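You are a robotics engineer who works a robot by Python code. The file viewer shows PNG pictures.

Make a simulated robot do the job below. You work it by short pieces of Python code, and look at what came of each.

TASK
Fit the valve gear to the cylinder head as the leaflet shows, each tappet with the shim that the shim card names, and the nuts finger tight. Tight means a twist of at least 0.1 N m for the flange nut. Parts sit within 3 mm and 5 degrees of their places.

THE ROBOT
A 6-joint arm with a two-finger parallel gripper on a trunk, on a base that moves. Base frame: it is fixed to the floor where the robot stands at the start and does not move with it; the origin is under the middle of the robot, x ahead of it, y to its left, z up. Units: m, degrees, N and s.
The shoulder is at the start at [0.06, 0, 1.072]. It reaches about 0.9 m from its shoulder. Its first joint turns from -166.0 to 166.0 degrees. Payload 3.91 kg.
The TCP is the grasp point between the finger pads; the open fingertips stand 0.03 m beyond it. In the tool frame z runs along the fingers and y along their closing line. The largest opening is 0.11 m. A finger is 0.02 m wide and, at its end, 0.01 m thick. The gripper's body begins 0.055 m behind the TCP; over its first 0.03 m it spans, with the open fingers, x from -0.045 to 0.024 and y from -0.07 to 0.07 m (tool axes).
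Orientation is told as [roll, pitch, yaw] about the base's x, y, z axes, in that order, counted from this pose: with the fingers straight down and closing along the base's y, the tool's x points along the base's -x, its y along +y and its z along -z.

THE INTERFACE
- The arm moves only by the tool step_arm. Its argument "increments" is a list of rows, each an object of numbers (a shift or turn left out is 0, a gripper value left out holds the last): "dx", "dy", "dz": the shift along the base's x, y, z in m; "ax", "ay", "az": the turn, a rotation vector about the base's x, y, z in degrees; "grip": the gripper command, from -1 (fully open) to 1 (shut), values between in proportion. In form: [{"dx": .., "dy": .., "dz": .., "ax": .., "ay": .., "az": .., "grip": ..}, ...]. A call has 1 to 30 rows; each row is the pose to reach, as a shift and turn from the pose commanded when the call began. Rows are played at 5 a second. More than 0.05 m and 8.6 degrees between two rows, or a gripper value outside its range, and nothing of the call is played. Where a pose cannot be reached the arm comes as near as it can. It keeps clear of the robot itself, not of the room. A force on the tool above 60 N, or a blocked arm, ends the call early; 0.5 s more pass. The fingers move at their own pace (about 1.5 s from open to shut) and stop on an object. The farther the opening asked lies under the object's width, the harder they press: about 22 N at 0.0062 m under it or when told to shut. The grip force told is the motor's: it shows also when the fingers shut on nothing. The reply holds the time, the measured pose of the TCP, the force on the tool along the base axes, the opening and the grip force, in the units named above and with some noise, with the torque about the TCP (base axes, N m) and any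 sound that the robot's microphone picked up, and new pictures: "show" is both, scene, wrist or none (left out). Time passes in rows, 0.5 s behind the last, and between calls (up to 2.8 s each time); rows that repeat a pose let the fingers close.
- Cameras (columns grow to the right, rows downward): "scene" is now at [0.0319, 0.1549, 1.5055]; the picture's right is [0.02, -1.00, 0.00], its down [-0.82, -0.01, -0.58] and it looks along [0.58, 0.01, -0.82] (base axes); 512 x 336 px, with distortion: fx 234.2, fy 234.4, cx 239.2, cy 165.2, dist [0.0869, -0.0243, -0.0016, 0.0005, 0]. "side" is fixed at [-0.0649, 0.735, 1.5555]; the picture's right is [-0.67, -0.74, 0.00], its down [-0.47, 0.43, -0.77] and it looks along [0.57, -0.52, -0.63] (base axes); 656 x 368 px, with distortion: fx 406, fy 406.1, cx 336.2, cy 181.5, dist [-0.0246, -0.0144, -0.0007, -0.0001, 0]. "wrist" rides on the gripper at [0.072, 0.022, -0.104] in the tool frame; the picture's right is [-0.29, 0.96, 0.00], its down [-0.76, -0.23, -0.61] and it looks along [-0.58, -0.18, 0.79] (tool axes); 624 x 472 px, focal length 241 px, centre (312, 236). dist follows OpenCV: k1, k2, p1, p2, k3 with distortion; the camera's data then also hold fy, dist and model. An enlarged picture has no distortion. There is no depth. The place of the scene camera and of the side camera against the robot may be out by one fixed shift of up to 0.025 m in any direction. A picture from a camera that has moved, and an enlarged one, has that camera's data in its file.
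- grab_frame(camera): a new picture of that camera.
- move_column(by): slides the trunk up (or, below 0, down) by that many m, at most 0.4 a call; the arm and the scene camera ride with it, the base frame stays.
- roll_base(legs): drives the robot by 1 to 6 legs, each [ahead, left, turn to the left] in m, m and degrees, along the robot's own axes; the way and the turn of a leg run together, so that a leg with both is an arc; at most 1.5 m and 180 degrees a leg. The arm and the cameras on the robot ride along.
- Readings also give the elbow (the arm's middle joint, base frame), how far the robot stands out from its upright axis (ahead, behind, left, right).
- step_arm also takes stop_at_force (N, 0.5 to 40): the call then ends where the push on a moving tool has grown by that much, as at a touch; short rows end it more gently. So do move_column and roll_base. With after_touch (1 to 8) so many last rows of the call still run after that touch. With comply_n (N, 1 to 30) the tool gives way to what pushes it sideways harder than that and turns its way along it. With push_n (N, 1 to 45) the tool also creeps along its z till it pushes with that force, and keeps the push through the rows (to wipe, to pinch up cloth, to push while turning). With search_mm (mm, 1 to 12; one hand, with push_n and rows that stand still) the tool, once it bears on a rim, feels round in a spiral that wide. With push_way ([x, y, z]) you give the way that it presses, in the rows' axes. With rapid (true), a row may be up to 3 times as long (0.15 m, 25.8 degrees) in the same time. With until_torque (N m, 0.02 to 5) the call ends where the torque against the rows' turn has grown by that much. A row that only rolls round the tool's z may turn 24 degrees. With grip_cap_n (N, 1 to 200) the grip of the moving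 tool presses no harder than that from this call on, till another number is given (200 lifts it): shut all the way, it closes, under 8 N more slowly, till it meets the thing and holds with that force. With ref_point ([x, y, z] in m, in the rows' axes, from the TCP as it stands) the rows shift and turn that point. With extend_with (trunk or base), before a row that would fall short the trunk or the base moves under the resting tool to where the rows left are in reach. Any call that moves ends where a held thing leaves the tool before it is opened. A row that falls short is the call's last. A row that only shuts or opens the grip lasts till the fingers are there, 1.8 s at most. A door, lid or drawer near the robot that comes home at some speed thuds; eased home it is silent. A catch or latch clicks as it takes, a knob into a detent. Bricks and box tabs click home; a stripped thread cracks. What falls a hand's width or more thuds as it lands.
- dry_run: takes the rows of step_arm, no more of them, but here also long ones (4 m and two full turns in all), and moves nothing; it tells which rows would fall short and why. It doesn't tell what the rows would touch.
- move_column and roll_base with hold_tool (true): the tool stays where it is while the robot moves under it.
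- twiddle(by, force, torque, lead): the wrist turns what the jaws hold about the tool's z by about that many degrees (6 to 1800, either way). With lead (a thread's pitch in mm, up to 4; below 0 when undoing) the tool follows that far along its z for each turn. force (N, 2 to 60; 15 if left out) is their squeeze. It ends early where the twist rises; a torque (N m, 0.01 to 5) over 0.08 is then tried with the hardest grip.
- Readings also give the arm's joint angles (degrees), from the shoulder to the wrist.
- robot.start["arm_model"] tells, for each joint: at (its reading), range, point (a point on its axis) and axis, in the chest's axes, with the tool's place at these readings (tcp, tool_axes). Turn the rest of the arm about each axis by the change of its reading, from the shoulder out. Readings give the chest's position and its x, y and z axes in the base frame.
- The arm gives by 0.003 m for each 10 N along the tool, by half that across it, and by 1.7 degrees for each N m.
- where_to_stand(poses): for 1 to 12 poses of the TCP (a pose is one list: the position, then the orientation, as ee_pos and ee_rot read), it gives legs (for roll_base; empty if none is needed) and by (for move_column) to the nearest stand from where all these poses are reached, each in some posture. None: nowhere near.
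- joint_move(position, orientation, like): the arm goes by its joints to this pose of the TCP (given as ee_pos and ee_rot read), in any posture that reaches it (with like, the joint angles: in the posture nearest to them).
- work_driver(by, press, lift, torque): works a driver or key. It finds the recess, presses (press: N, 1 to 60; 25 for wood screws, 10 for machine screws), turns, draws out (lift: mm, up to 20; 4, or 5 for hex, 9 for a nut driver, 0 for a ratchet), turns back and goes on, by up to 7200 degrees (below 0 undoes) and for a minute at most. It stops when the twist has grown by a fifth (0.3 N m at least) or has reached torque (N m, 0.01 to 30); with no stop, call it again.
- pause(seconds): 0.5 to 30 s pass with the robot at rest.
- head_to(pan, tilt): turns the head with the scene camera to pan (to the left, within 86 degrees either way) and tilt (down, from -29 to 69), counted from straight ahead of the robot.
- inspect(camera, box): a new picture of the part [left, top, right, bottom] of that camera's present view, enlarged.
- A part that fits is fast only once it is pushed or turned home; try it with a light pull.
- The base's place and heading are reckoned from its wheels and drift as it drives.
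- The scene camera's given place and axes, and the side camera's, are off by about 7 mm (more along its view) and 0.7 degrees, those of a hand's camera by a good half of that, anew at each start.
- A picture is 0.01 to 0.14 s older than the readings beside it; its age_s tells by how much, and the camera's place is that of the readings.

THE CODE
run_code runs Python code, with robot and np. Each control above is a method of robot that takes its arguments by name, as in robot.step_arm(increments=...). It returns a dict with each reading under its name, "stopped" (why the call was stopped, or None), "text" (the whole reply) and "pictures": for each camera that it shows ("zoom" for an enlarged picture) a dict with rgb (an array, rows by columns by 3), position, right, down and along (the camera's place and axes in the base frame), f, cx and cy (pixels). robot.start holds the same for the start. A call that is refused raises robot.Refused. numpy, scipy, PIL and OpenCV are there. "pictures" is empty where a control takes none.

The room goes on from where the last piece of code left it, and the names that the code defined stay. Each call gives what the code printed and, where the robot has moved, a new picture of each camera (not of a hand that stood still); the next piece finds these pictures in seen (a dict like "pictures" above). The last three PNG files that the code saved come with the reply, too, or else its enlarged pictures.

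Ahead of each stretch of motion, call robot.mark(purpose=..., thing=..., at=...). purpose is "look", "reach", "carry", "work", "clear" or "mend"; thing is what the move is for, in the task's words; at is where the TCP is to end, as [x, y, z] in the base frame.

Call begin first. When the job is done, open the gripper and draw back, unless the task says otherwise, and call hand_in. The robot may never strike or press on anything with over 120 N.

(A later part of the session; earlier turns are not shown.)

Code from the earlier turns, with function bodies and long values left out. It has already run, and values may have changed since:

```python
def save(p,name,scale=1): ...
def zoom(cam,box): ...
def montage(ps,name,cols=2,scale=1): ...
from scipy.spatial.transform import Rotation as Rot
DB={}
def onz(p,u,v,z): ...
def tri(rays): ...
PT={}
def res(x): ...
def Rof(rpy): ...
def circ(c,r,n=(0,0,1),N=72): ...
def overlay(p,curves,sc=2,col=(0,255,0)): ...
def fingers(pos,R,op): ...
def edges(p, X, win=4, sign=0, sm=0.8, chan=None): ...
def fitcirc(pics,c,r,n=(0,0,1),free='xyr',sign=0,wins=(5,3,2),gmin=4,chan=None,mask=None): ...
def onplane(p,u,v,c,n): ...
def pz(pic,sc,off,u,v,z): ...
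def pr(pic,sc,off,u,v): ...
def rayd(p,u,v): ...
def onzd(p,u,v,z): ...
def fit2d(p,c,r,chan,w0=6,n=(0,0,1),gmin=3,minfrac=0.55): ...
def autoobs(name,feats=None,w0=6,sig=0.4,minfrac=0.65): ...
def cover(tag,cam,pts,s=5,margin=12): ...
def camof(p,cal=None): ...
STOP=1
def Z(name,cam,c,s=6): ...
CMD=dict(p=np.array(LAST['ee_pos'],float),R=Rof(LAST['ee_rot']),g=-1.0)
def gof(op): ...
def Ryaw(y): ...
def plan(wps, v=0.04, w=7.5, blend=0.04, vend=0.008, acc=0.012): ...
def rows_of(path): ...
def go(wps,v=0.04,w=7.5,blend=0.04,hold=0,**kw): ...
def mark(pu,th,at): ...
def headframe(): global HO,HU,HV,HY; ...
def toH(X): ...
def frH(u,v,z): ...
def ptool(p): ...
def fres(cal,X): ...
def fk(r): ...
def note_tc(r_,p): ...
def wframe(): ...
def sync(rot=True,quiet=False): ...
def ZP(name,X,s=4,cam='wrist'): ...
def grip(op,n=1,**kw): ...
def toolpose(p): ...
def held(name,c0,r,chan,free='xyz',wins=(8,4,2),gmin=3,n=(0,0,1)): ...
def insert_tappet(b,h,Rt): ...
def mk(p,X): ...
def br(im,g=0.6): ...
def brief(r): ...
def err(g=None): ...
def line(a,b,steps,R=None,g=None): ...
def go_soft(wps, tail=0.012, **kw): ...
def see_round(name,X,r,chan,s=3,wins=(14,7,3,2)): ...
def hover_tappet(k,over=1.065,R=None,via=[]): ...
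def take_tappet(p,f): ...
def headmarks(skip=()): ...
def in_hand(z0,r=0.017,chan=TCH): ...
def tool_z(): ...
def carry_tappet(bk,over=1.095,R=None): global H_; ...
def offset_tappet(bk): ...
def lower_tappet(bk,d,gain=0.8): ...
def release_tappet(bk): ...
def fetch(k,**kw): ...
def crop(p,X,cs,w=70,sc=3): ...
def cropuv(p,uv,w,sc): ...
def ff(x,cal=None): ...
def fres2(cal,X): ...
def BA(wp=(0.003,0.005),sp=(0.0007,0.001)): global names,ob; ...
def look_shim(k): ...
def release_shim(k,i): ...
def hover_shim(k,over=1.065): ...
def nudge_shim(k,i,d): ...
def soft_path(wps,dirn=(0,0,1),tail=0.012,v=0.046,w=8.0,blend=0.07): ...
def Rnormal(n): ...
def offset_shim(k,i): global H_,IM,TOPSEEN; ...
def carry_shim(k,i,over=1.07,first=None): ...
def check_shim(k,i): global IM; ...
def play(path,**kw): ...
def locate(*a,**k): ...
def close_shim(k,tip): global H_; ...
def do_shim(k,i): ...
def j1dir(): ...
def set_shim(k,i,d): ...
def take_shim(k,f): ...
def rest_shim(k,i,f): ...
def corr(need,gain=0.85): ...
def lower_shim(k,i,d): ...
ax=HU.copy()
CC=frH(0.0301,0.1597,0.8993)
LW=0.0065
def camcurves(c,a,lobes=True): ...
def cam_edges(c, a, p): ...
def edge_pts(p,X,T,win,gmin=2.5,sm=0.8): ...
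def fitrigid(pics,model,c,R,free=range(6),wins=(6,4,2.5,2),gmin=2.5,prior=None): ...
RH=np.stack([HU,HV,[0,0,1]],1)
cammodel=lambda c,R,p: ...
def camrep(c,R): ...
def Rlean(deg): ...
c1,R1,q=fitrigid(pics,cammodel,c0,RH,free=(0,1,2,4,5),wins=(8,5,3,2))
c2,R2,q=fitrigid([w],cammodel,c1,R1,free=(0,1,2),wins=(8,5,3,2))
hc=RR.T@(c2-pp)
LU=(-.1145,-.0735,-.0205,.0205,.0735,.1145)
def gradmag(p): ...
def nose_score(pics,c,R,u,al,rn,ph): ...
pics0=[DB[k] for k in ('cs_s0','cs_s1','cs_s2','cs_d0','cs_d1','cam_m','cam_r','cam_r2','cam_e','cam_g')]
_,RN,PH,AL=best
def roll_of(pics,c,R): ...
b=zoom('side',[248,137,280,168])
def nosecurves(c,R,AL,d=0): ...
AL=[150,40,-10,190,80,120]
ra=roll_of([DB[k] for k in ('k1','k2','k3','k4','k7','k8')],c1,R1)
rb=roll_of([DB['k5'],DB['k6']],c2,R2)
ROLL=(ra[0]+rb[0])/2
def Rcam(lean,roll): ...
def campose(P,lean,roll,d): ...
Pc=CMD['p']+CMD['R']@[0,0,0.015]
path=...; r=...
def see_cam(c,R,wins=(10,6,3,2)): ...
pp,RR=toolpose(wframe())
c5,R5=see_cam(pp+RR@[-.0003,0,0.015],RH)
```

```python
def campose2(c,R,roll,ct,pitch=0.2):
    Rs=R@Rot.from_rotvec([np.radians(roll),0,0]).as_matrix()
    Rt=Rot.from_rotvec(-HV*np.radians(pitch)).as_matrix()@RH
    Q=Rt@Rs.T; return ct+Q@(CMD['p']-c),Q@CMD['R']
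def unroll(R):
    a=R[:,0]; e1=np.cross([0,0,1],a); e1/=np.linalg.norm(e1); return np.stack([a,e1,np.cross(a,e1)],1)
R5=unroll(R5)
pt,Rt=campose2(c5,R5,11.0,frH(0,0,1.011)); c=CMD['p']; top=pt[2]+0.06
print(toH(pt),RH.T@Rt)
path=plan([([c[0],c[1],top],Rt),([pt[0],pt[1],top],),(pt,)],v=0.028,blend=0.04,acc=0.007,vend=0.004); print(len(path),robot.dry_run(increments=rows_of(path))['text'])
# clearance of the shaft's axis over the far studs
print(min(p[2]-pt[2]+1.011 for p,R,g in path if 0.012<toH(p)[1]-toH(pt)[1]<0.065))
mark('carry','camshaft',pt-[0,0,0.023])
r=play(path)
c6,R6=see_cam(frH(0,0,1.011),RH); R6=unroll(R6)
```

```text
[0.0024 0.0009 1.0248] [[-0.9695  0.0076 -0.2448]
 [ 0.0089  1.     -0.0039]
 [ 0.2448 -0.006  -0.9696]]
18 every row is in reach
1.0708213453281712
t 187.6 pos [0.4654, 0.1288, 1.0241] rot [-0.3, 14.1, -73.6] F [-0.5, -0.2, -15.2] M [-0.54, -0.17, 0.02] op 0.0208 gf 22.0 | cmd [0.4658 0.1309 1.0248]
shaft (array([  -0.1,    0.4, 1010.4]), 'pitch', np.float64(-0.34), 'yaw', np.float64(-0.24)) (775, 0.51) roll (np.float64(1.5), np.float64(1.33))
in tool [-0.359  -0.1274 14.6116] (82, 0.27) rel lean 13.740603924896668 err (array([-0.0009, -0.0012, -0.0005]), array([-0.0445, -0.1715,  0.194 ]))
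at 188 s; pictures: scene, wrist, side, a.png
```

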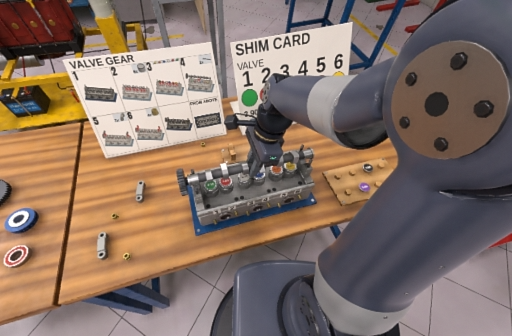

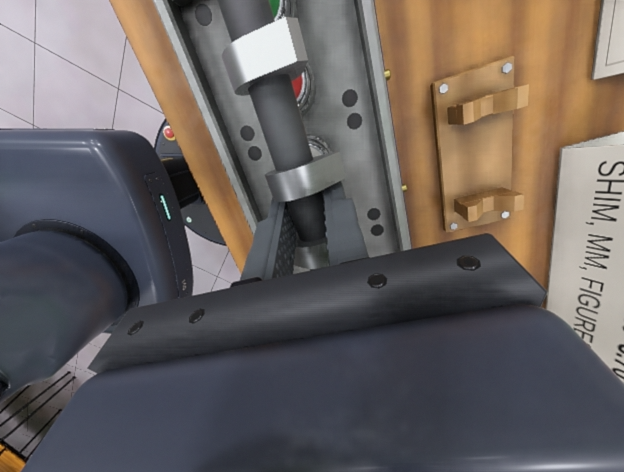

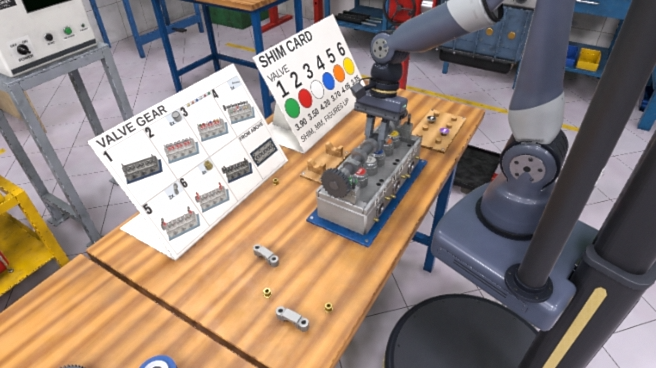

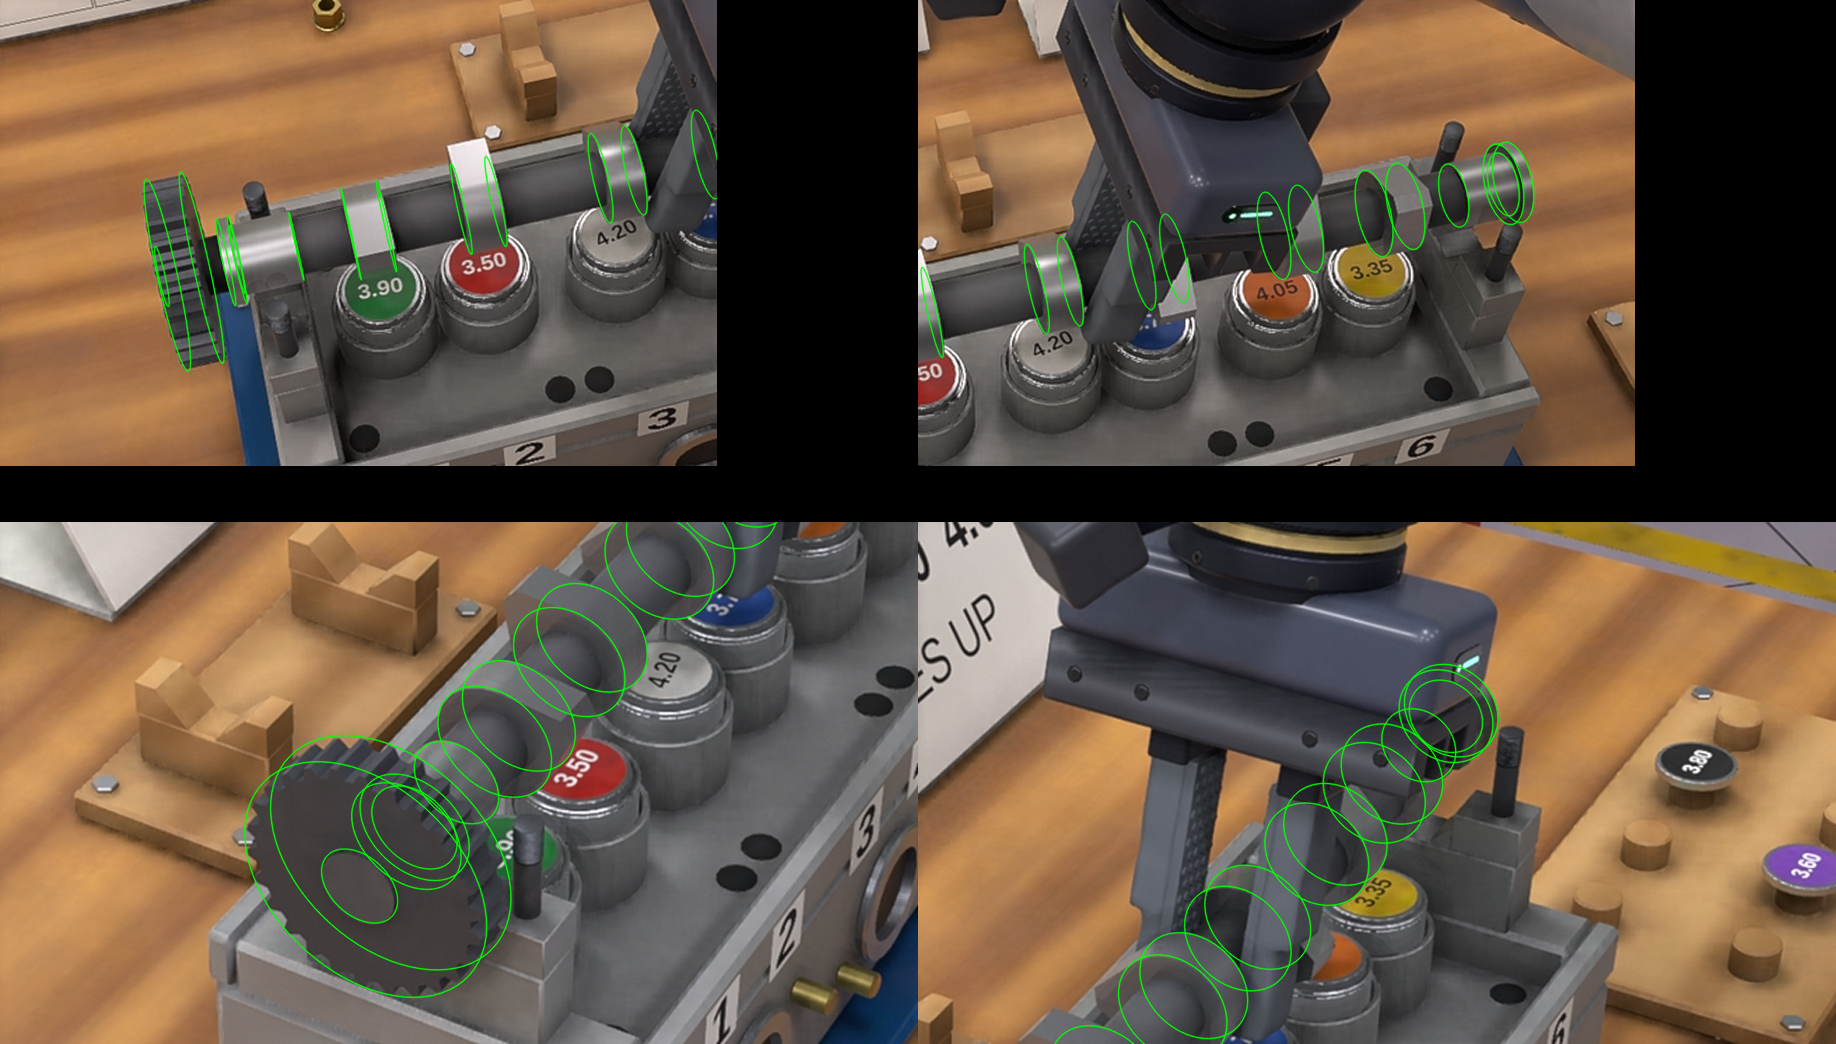

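```python
locate('L%d'%STOP,headmarks()); w=DB['k5']; c4,R4,q=fitrigid([w],cammodel,c6,R6,free=(0,1,2),wins=(6,4,2)); print('wrist',camrep(c4,R4),q)
pics=[ZP('k1',frH(-.15,0,1.01),6,'scene'),ZP('k2',frH(.13,0,1.01),6,'scene'),DB['k3']]
c7,R7,q=fitrigid(pics,cammodel,c6,R6,free=(0,1,2,4,5),wins=(3,2)); print(camrep(c7,R7),q); R7=unroll(R7)
cm=(c7+c4)/2; cm[2]=c7[2]
pt,Rt=campose2(cm,R7,0.5,frH(0,0,1.006),pitch=0.1); print(pt-CMD['p'])
pe=pt-[0,0,1.006-0.9868]
r=play([(pt,Rt,1.0)]+line(pt,pe,[0.2,0.4,0.6,0.75,0.88,1],R=Rt),stop_at_force=8)
pp,RR=toolpose(wframe())
c8,R8=see_cam(frH(0,0,pp[2]-0.0141),RH,wins=(6,4,2))
```

```text
marks ['F2', 'F3', 'F4', 'F5', 'N1', 'N2', 'N3'] corr [ 1.01 -0.07  0.06  0.03 -0.06  0.3 ] med 0.09
wrist (array([   0.4,    0.5, 1010. ]), 'pitch', np.float64(-0.34), 'yaw', np.float64(-0.24)) (80, 0.27)
(array([  -0.2,    0.3, 1010.5]), 'pitch', np.float64(-0.31), 'yaw', np.float64(-0.28)) (473, 0.3)
[-0.0003  0.0001 -0.0045]
t 189.5 pos [0.4653, 0.1308, 1.0023] rot [-0.6, 13.8, -73.4] F [0.8, -0.1, -12.0] M [-0.57, -0.17, 0.07] op 0.0208 gf 21.9 | cmd [0.4655 0.131  1.0011]
shaft (array([ -0.7,   0. , 987.9]), 'pitch', np.float64(-0.09), 'yaw', np.float64(0.04)) (766, 0.53) roll (np.float64(0.5), np.float64(1.46))
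in tool [-0.3507 -0.1026 14.6091] (76, 0.25) rel lean 13.769327898506708 err (array([ 0.    , -0.0004, -0.0005]), array([ 0.1817, -0.2421,  0.2273]))
at 190 s; pictures: scene, wrist, side, a.png
```

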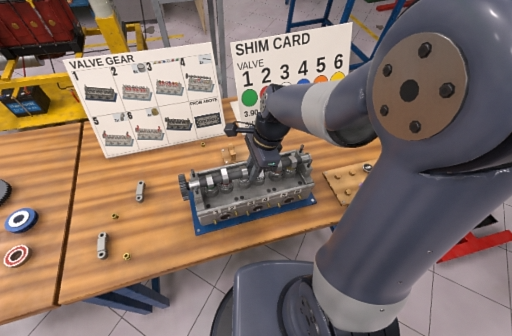

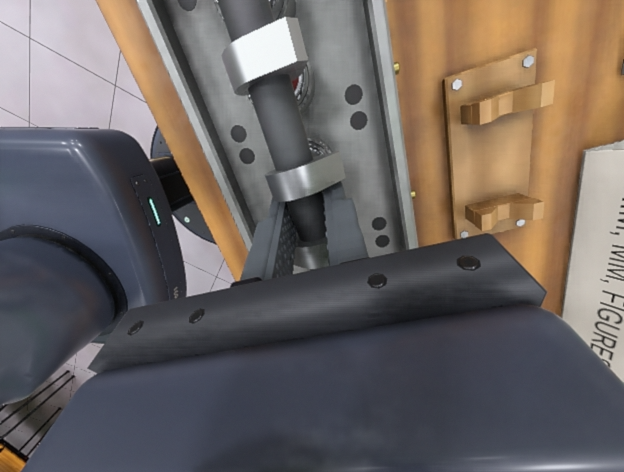

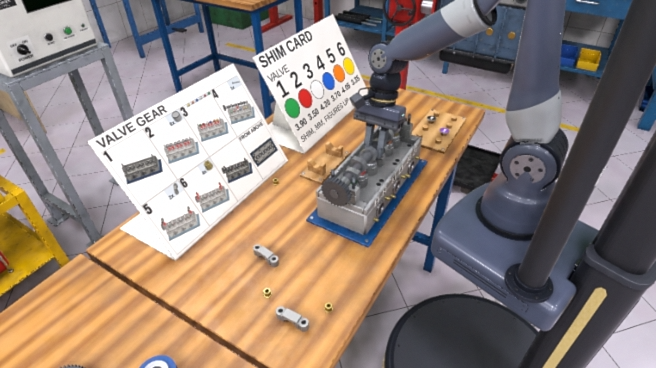

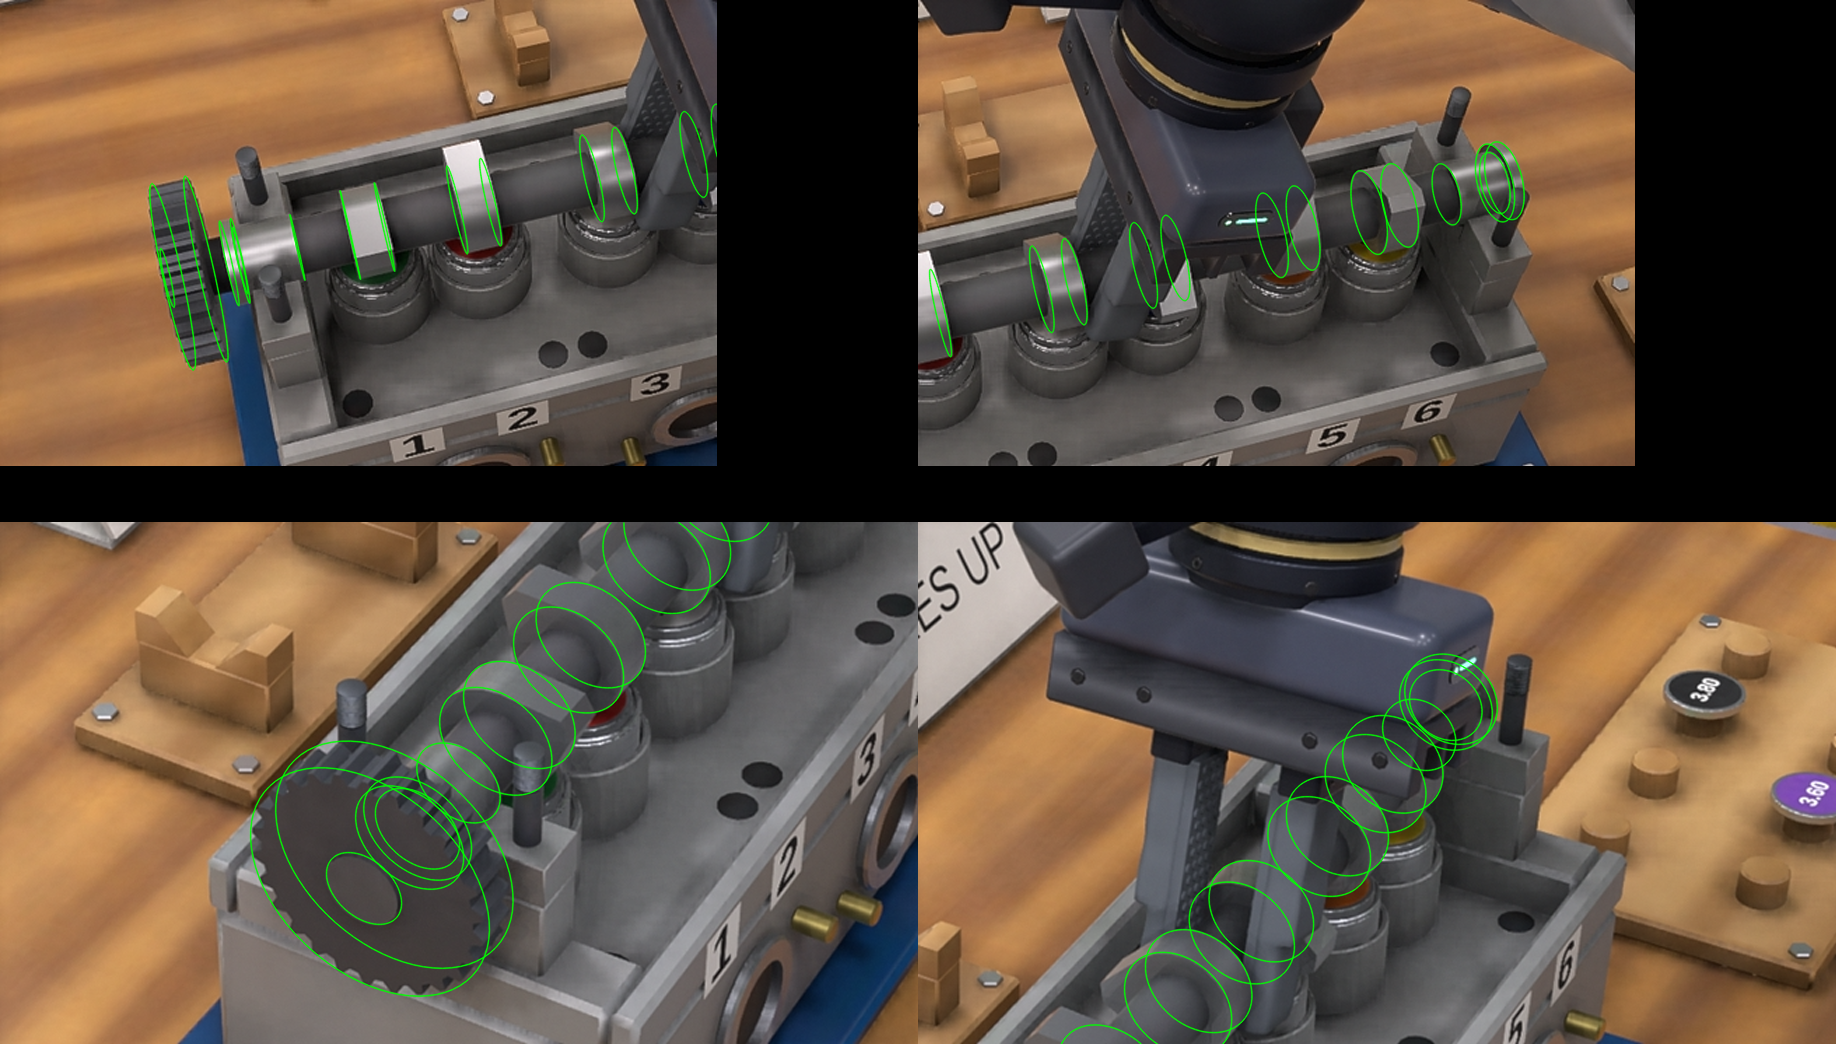

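```python
P=CMD['p']+CMD['R']@[0,0,0.0146]; Rb=CMD['R']; path=[]
for s in (0.5,1.0):
    R=Rot.from_rotvec(-HV*np.radians(1.3*s)).as_matrix()@Rb; path.append((P-[0,0,0.0022*s]-R@[0,0,0.0146],R,1.0))
r=play(path)
if r['ft_force'][2]>-9:
    mark('clear','camshaft',CMD['p'])
    r=grip(0.030,1)
c9,R9=see_cam(frH(0,0,0.988),RH,wins=(6,4,2))
```

```text
t 190.3 pos [0.4652, 0.1308, 1.0024] rot [-0.9, 13.3, -73.5] F [1.6, 0.5, -5.4] M [0.12, -0.01, 0.02] op 0.0208 gf 21.9 | cmd [0.4654 0.1313 0.999 ]
t 191.4 pos [0.4654, 0.1299, 1.0022] rot [-1.0, 13.3, -73.5] F [-0.5, 1.1, -0.8] M [0.04, 0.01, 0.0] op 0.0297 gf 0.1 | cmd [0.4654 0.1313 0.999 ]
   > mean force: [0.49, -0.28, -4.0]
shaft (array([ -0.3,  -0.4, 987.6]), 'pitch', np.float64(-0.06), 'yaw', np.float64(-0.03)) (776, 0.62) roll (np.float64(1.25), np.float64(1.41))
in tool [-0.8109 -0.177  15.3557] (93, 0.26) rel lean 13.355409982395061 err (array([-0.0008,  0.0004,  0.0038]), array([0.8594, 0.4919, 0.2866]))
at 191 s; pictures: scene, wrist, side, a.png
```

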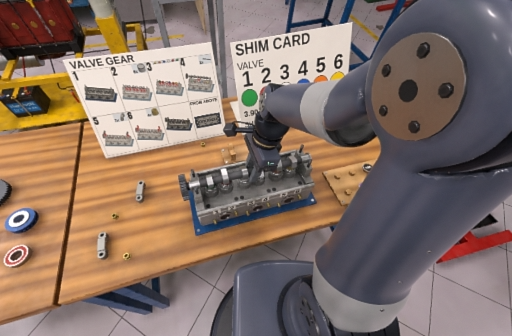

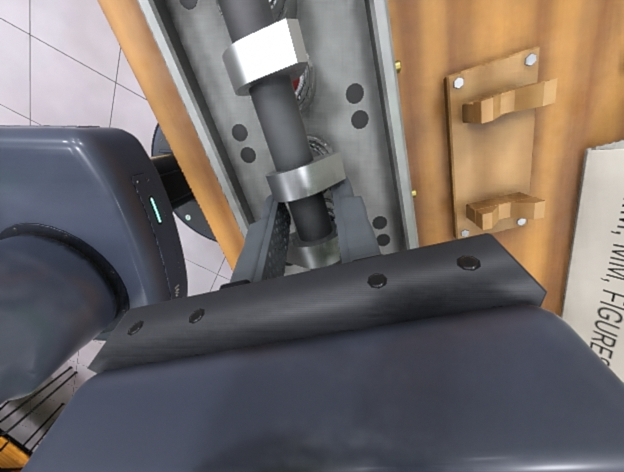

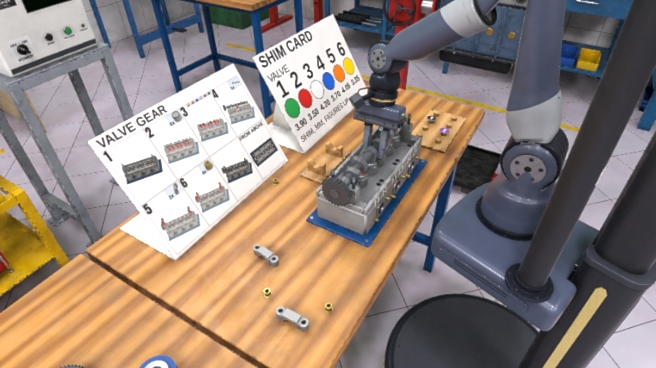

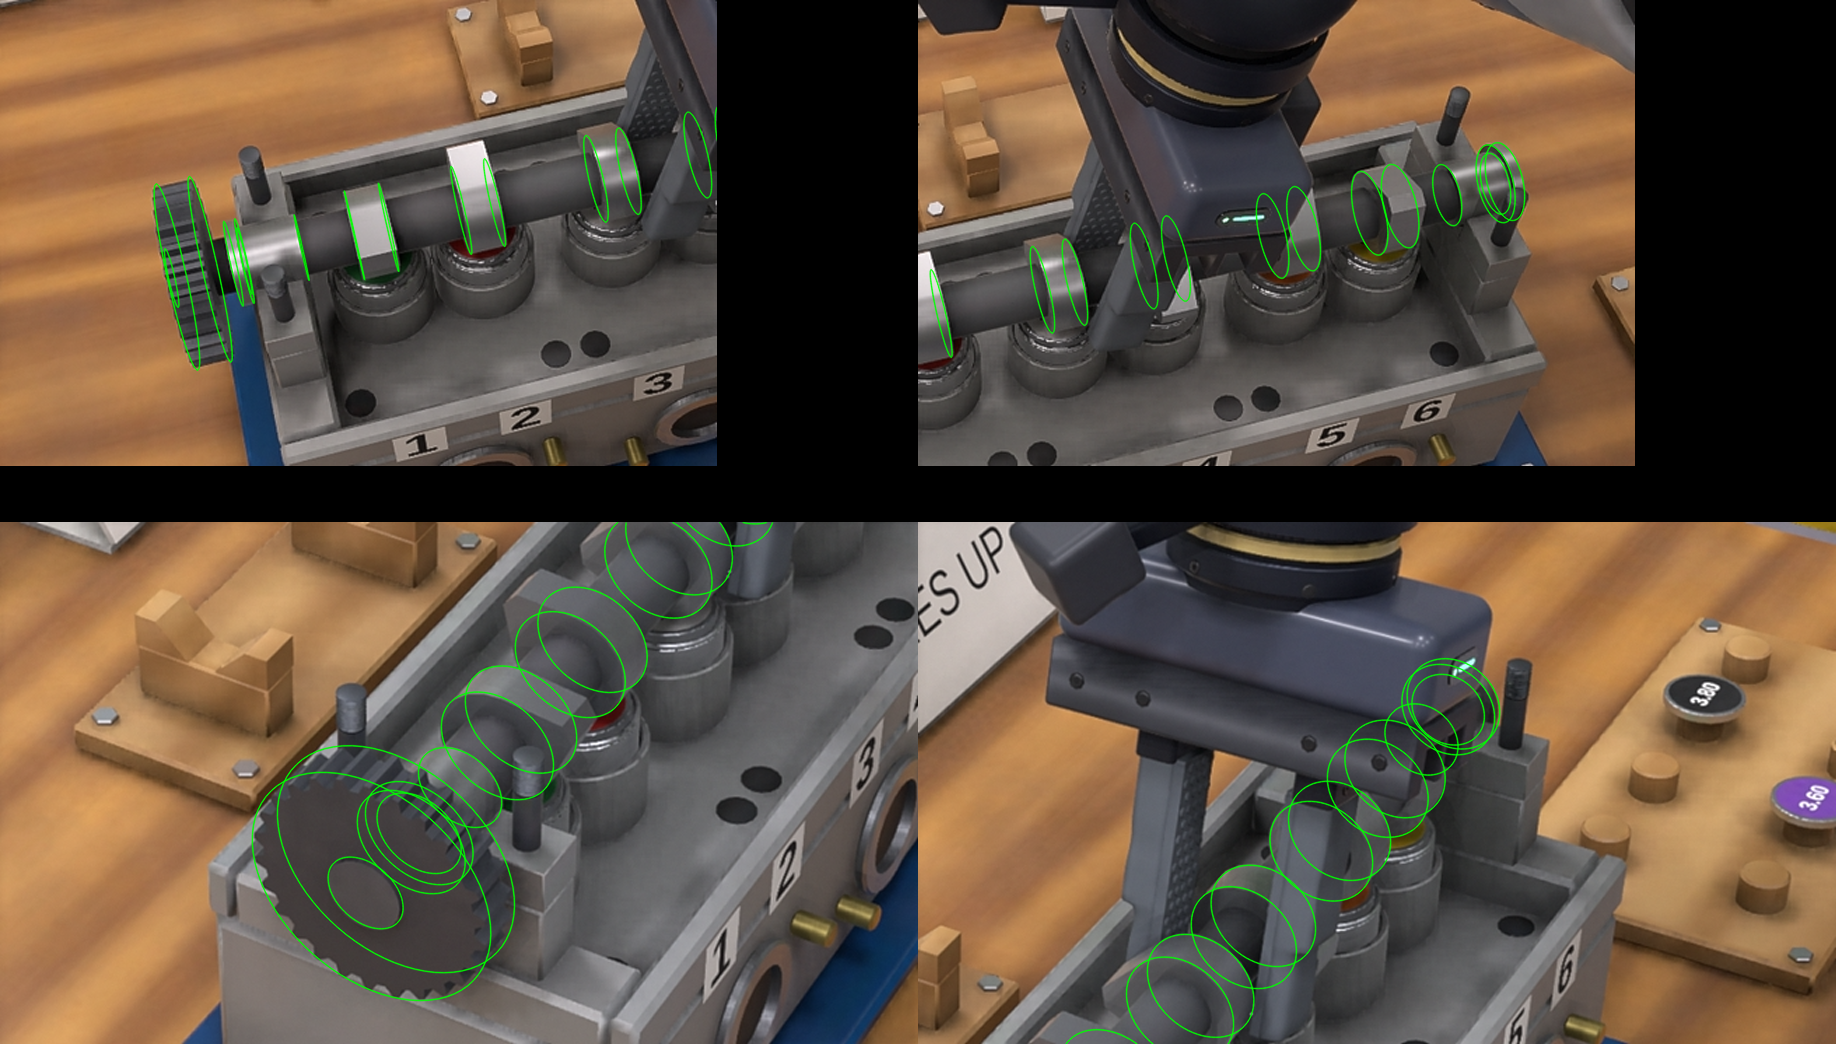

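```python
import inspect as _i
g=wframe(); print(err(g)); p,R=toolpose(g); print(toH(p), RH.T@R)
print(toH(p+R@[0,0,0.03]))
s=robot.grab_frame(camera='side')['pictures']['side']; sc=robot.grab_frame(camera='scene')['pictures']['scene']
save(g['rgb'],'a.png') if False else None
```

```text
(array([-0.0008,  0.0004,  0.0038]), array([0.8594, 0.4919, 0.2866]))
[ 0.0012 -0.      1.0028] [[-0.9727 -0.0021 -0.232 ]
 [ 0.0023  0.9998 -0.0185]
 [ 0.232  -0.0185 -0.9725]]
[-0.0057 -0.0006  0.9736]
at 191 s; pictures: none, as the robot has not moved
```

```python
cA=(PT['CA1']+PT['CA2'])/2; cB=(PT['CB1']+PT['CB2'])/2
a=ZP('capA_d',cA,6,'side'); b=ZP('capB_d',cB,6,'side'); c=ZP('capA_s',cA,6,'scene'); d=ZP('capB_s',cB,6,'scene')
montage([a,b,c,d],'a.png',2,1.3)
montage([DB[k] for k in ['c_CA1','c_CA2','c2_CA1','c2_CA2']],'b.png',2,1.2)
print([k for k in DB])
```

```text
['s_w', 'd_w', 'w_w', 's_hl', 's_hl2', 's_hr', 's_r', 'd_hl', 'd_hl2', 'd_hm', 'd_hr', 'w_1', 'w_2', 'w_3', 'w_4', 's_l1', 's_l2', 's_c1', 's_c2', 'd_l1', 'd_l2', 'd_c1', 'd_c2', 's_g', 'd_g', 'w_f1', 'w_f2', 'w_t', 'd_t', 's_p', 'd_p', 'w1_0', 'w1_1', 'w1_2', 'w1_3', 's1_0', 's1_1', 's1_2', 's1_3', 'w2_0', 'w2_1', 'w2_2', 'w2_3', 's2_g', 'd2_g', 'w3_0', 'w3_1', 's3', 'd3', 'w3_2', 'w3_3', 'w3_4', 'w4_0', 'w4_1', 'w4_2', 'w4_3', 'w5_0', 'w6_0', 'w6_1', 'w6_2', 'w6_3', 'w6_h', 'w7_h', 'd7', 'w7_0', 'w7_1', 'w7_2', 'w7_3', 'w8_0', 'w8_1', 'w8_2', 'w8_3', 'w8_h', 'd8', 'w9_0', 'w9_1', 'w9_2', 'w9_3', 'w9_h', 'd9', 'w9_4', 'w9_2b', 'h11', 'hh13', 'L14_0', 'L14_1', 'L14_2', 'L14_3', 'L14_4', 'hh14', 'L15_0', 'L15_1', 'L15_2', 'L15_3', 'hh15', 'dd', 'L16_0', 'L16_1', 'L16_2', 'L16_3', 'r16', 'h17', 'hh19', 'L20_0', 'L20_1', 'L20_2', 'L20_3', 'hh20', 'L21_0', 'L21_1', 'L21_2', 'L21_3', 'L21_4', 'hh21', 'L22_0', 'L22_1',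 'L22_2', 'L22_3', 'L22_4', 'r22', 'h23', 'hh25', 'L26_0', 'L26_1', 'L26_2', 'hh26', 'L26_3', 'L26_4', 'st_rf', 'st_rn', 'tw_r', 'L27_0', 'L27_1', 'L27_2', 'L27_3', 'L27_4', 'L27_5', 'hh27', 'st_rf2', 'st_rn2', 'L28_0', 'L28_1', 'L28_2', 'L28_3', 'L28_4', 'r28', 'h29', 'c_CA1', 'c_CA2', 'hh31', 'L32_0', 'L32_1', 'L32_2', 'hh32', 'L33_0', 'L33_1', 'L33_2', 'L33_3', 'L33_4', 'hh33', 'L34_0', 'L34_1', 'L34_2', 'L34_3', 'L34_4', 'r34', 'h35', 'c2_CA1', 'c2_CA2', 'c2_nut1', 'hh37', 'L38_0', 'L38_1', 'L38_2', 'L38_3', 'hh38', 'L39_0', 'L39_1', 'L39_2', 'L39_3', 'hh39', 'L40_0', 'L40_1', 'L40_2', 'L40_3', 'r40', 'rec', 'fl', 'fr', 'L42_0', 'L42_1', 'L42_2', 'L42_3', 'L42_4', 'L42_5', 'h42', 'ww', 'L43_0', 'L43_1', 'L43_2', 'L43_3', 'L43_4', 'L43_5', 'hh44', 'tt_s0', 'tt_s1', 'tt_d', 'L45_0', 'L45_1', 'L45_2', 'L45_3', 'L45_4', 'hh45', 'st_lf', 'st_ln', 'tw_l', 'cam_g', 'cam_m', 'nut3_w', 'L46_0', 'L46_1', 'L46_2', 'L46_3', 'L46_4', 'hh46', 'L47_0', 'L47_1', 'L47_2', 'L47_3', 'L47_4', 'r47', 'L48_0', 'L48_1', 'h48', 'L49_0', 'L49_1', 'L49_2', 'g49', 'hh50', 'L51_0', 'L51_1', 'L51_2', 'L51_3', 'hh51', 'L52_0', 'L52_1', 'L52_2', 'L52_3', 'hh52', 'L53_0', 'L53_1', 'L53_2', 'L53_3', 'hh53', 'L54_0', 'L54_1', 'L54_2', 'L54_3', 'r54', 'hw', 'L55_0', 'L55_1', 'L55_2', 'L55_3', 'L55_4', 'L55_5', 'hw2', 'hw3', 'L56_0', 'L56_1', 'L56_2', 'L56_3', 'L56_4', 'L56_5', 'hh57', 'L58_0', 'L58_1', 'L58_2', 'L58_3', 'L58_4', 'hh58', 'L59_0', 'L59_1', 'L59_2', 'L59_3', 'hh59', 'L60_0', 'L60_1', 'L60_2', 'L60_3', 'L60_4', 'hh60', 'L61_0', 'L61_1', 'L61_2', 'L61_3', 'L61_4', 'r61', 'L62_0', 'L62_1', 'L62_2', 'h62', 'L63_0', 'L63_1', 'L63_2', 'g63', 'hh64', 'L65_0', 'L65_1', 'L65_2', 'L65_3', 'hh65', 'L66_0', 'L66_1', 'L66_2', 'L66_3', 'hh66', 'L67_0', 'L67_1', 'L67_2', 'L67_3', 'r67', 'L68_0', 'L68_1',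 'h68', 'L69_0', 'g69', 'hh70', 'L71_0', 'L71_1', 'L71_2', 'L71_3', 'hh71', 'L72_0', 'L72_1', 'L72_2', 'L72_3', 'hh72', 'L73_0', 'L73_1', 'L73_2', 'L73_3', 'hh73', 'L74_0', 'L74_1', 'L74_2', 'L74_3', 'r74', 'cam_r', 'cam_r2', 'L75_0', 'L75_1', 'L75_2', 'h75', 'nut4_w', 'cs_s0', 'cs_s1', 'cs_s2', 'cs_d0', 'cs_d1', 'nut4_s', 'nut4_d', 'nut3_s', 'L76_0', 'L76_1', 'L76_2', 'g76', 'hh77', 'L78_0', 'L78_1', 'L78_2', 'L78_3', 'hh78', 'L79_0', 'L79_1', 'L79_2', 'L79_3', 'hh79', 'L80_0', 'L80_1', 'L80_2', 'L80_3', 'hh80', 'L81_0', 'L81_1', 'L81_2', 'L81_3', 'hh81', 'L82_0', 'L82_1', 'L82_2', 'L82_3', 'r82', 'cam_e', 'ch', 'ch2', 'ch2s', 'k1', 'k2', 'k3', 'k4', 'k5', 'k6', 'k7', 'k8', 'L92_0', 'L92_1', 'L92_2', 'L92_3', 'capA_d', 'capB_d', 'capA_s', 'capB_s']
at 191 s; pictures: a.png, b.png
```

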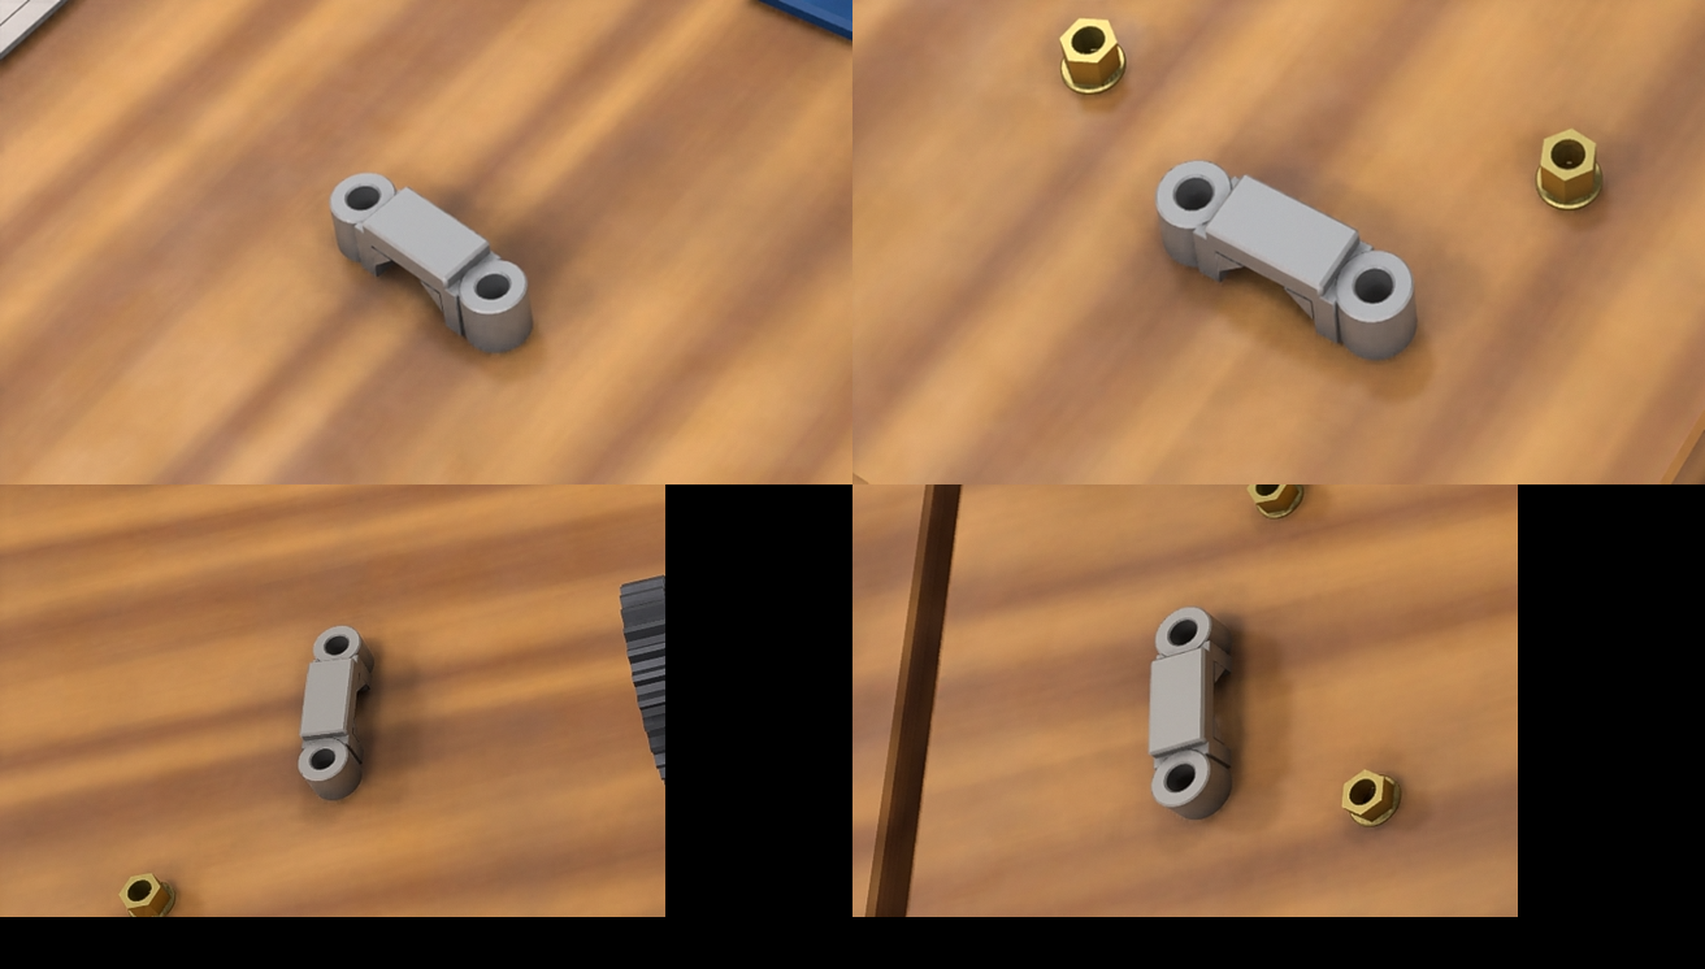

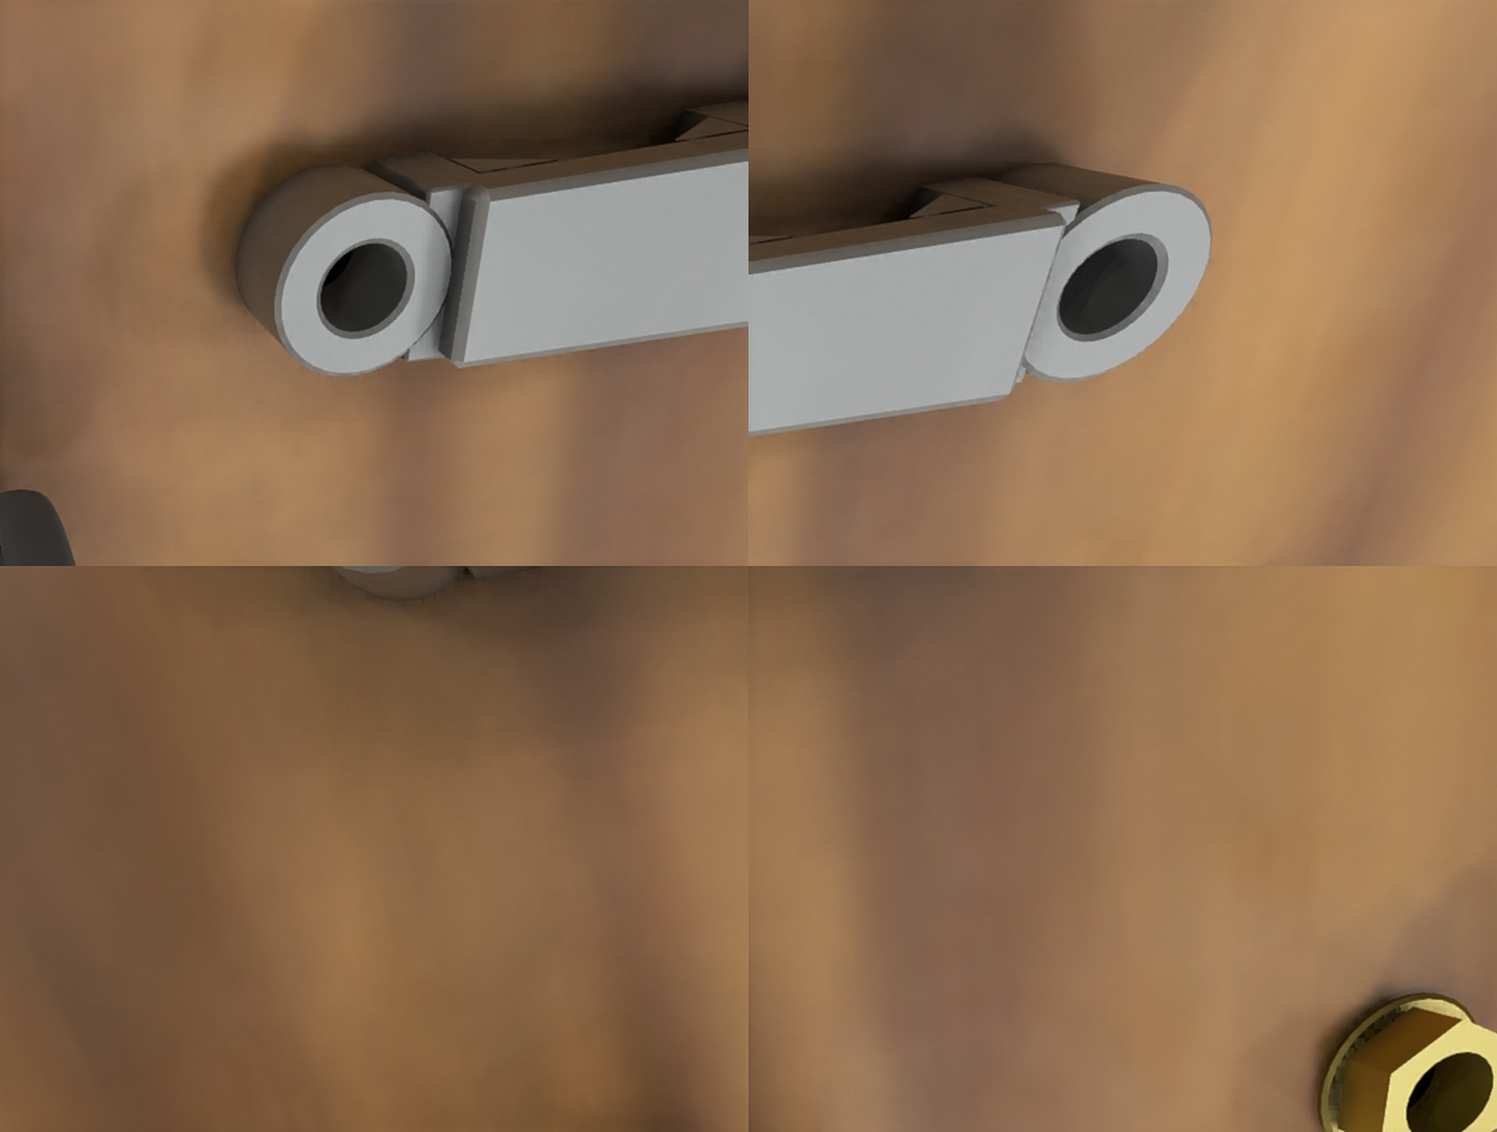

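```python
a=ZP('tl_d',frH(-0.152,0,0.995),6,'side'); b=ZP('tr_d',frH(0.152,0,0.995),6,'side'); c=ZP('tl_s',frH(-0.152,0,0.995),6,'scene'); d=ZP('tr_s',frH(0.152,0,0.995),6,'scene')
montage([a,b,c,d],'a.png',2,1.3)
montage([DB[k] for k in ['st_lf','st_ln','tw_l','tw_r']],'b.png',2,1.2)
montage([DB[k] for k in ['s_c1','s_c2','d_c1','d_c2']],'c.png',2,1.2)
```

```text
at 191 s; pictures: a.png, b.png, c.png
```

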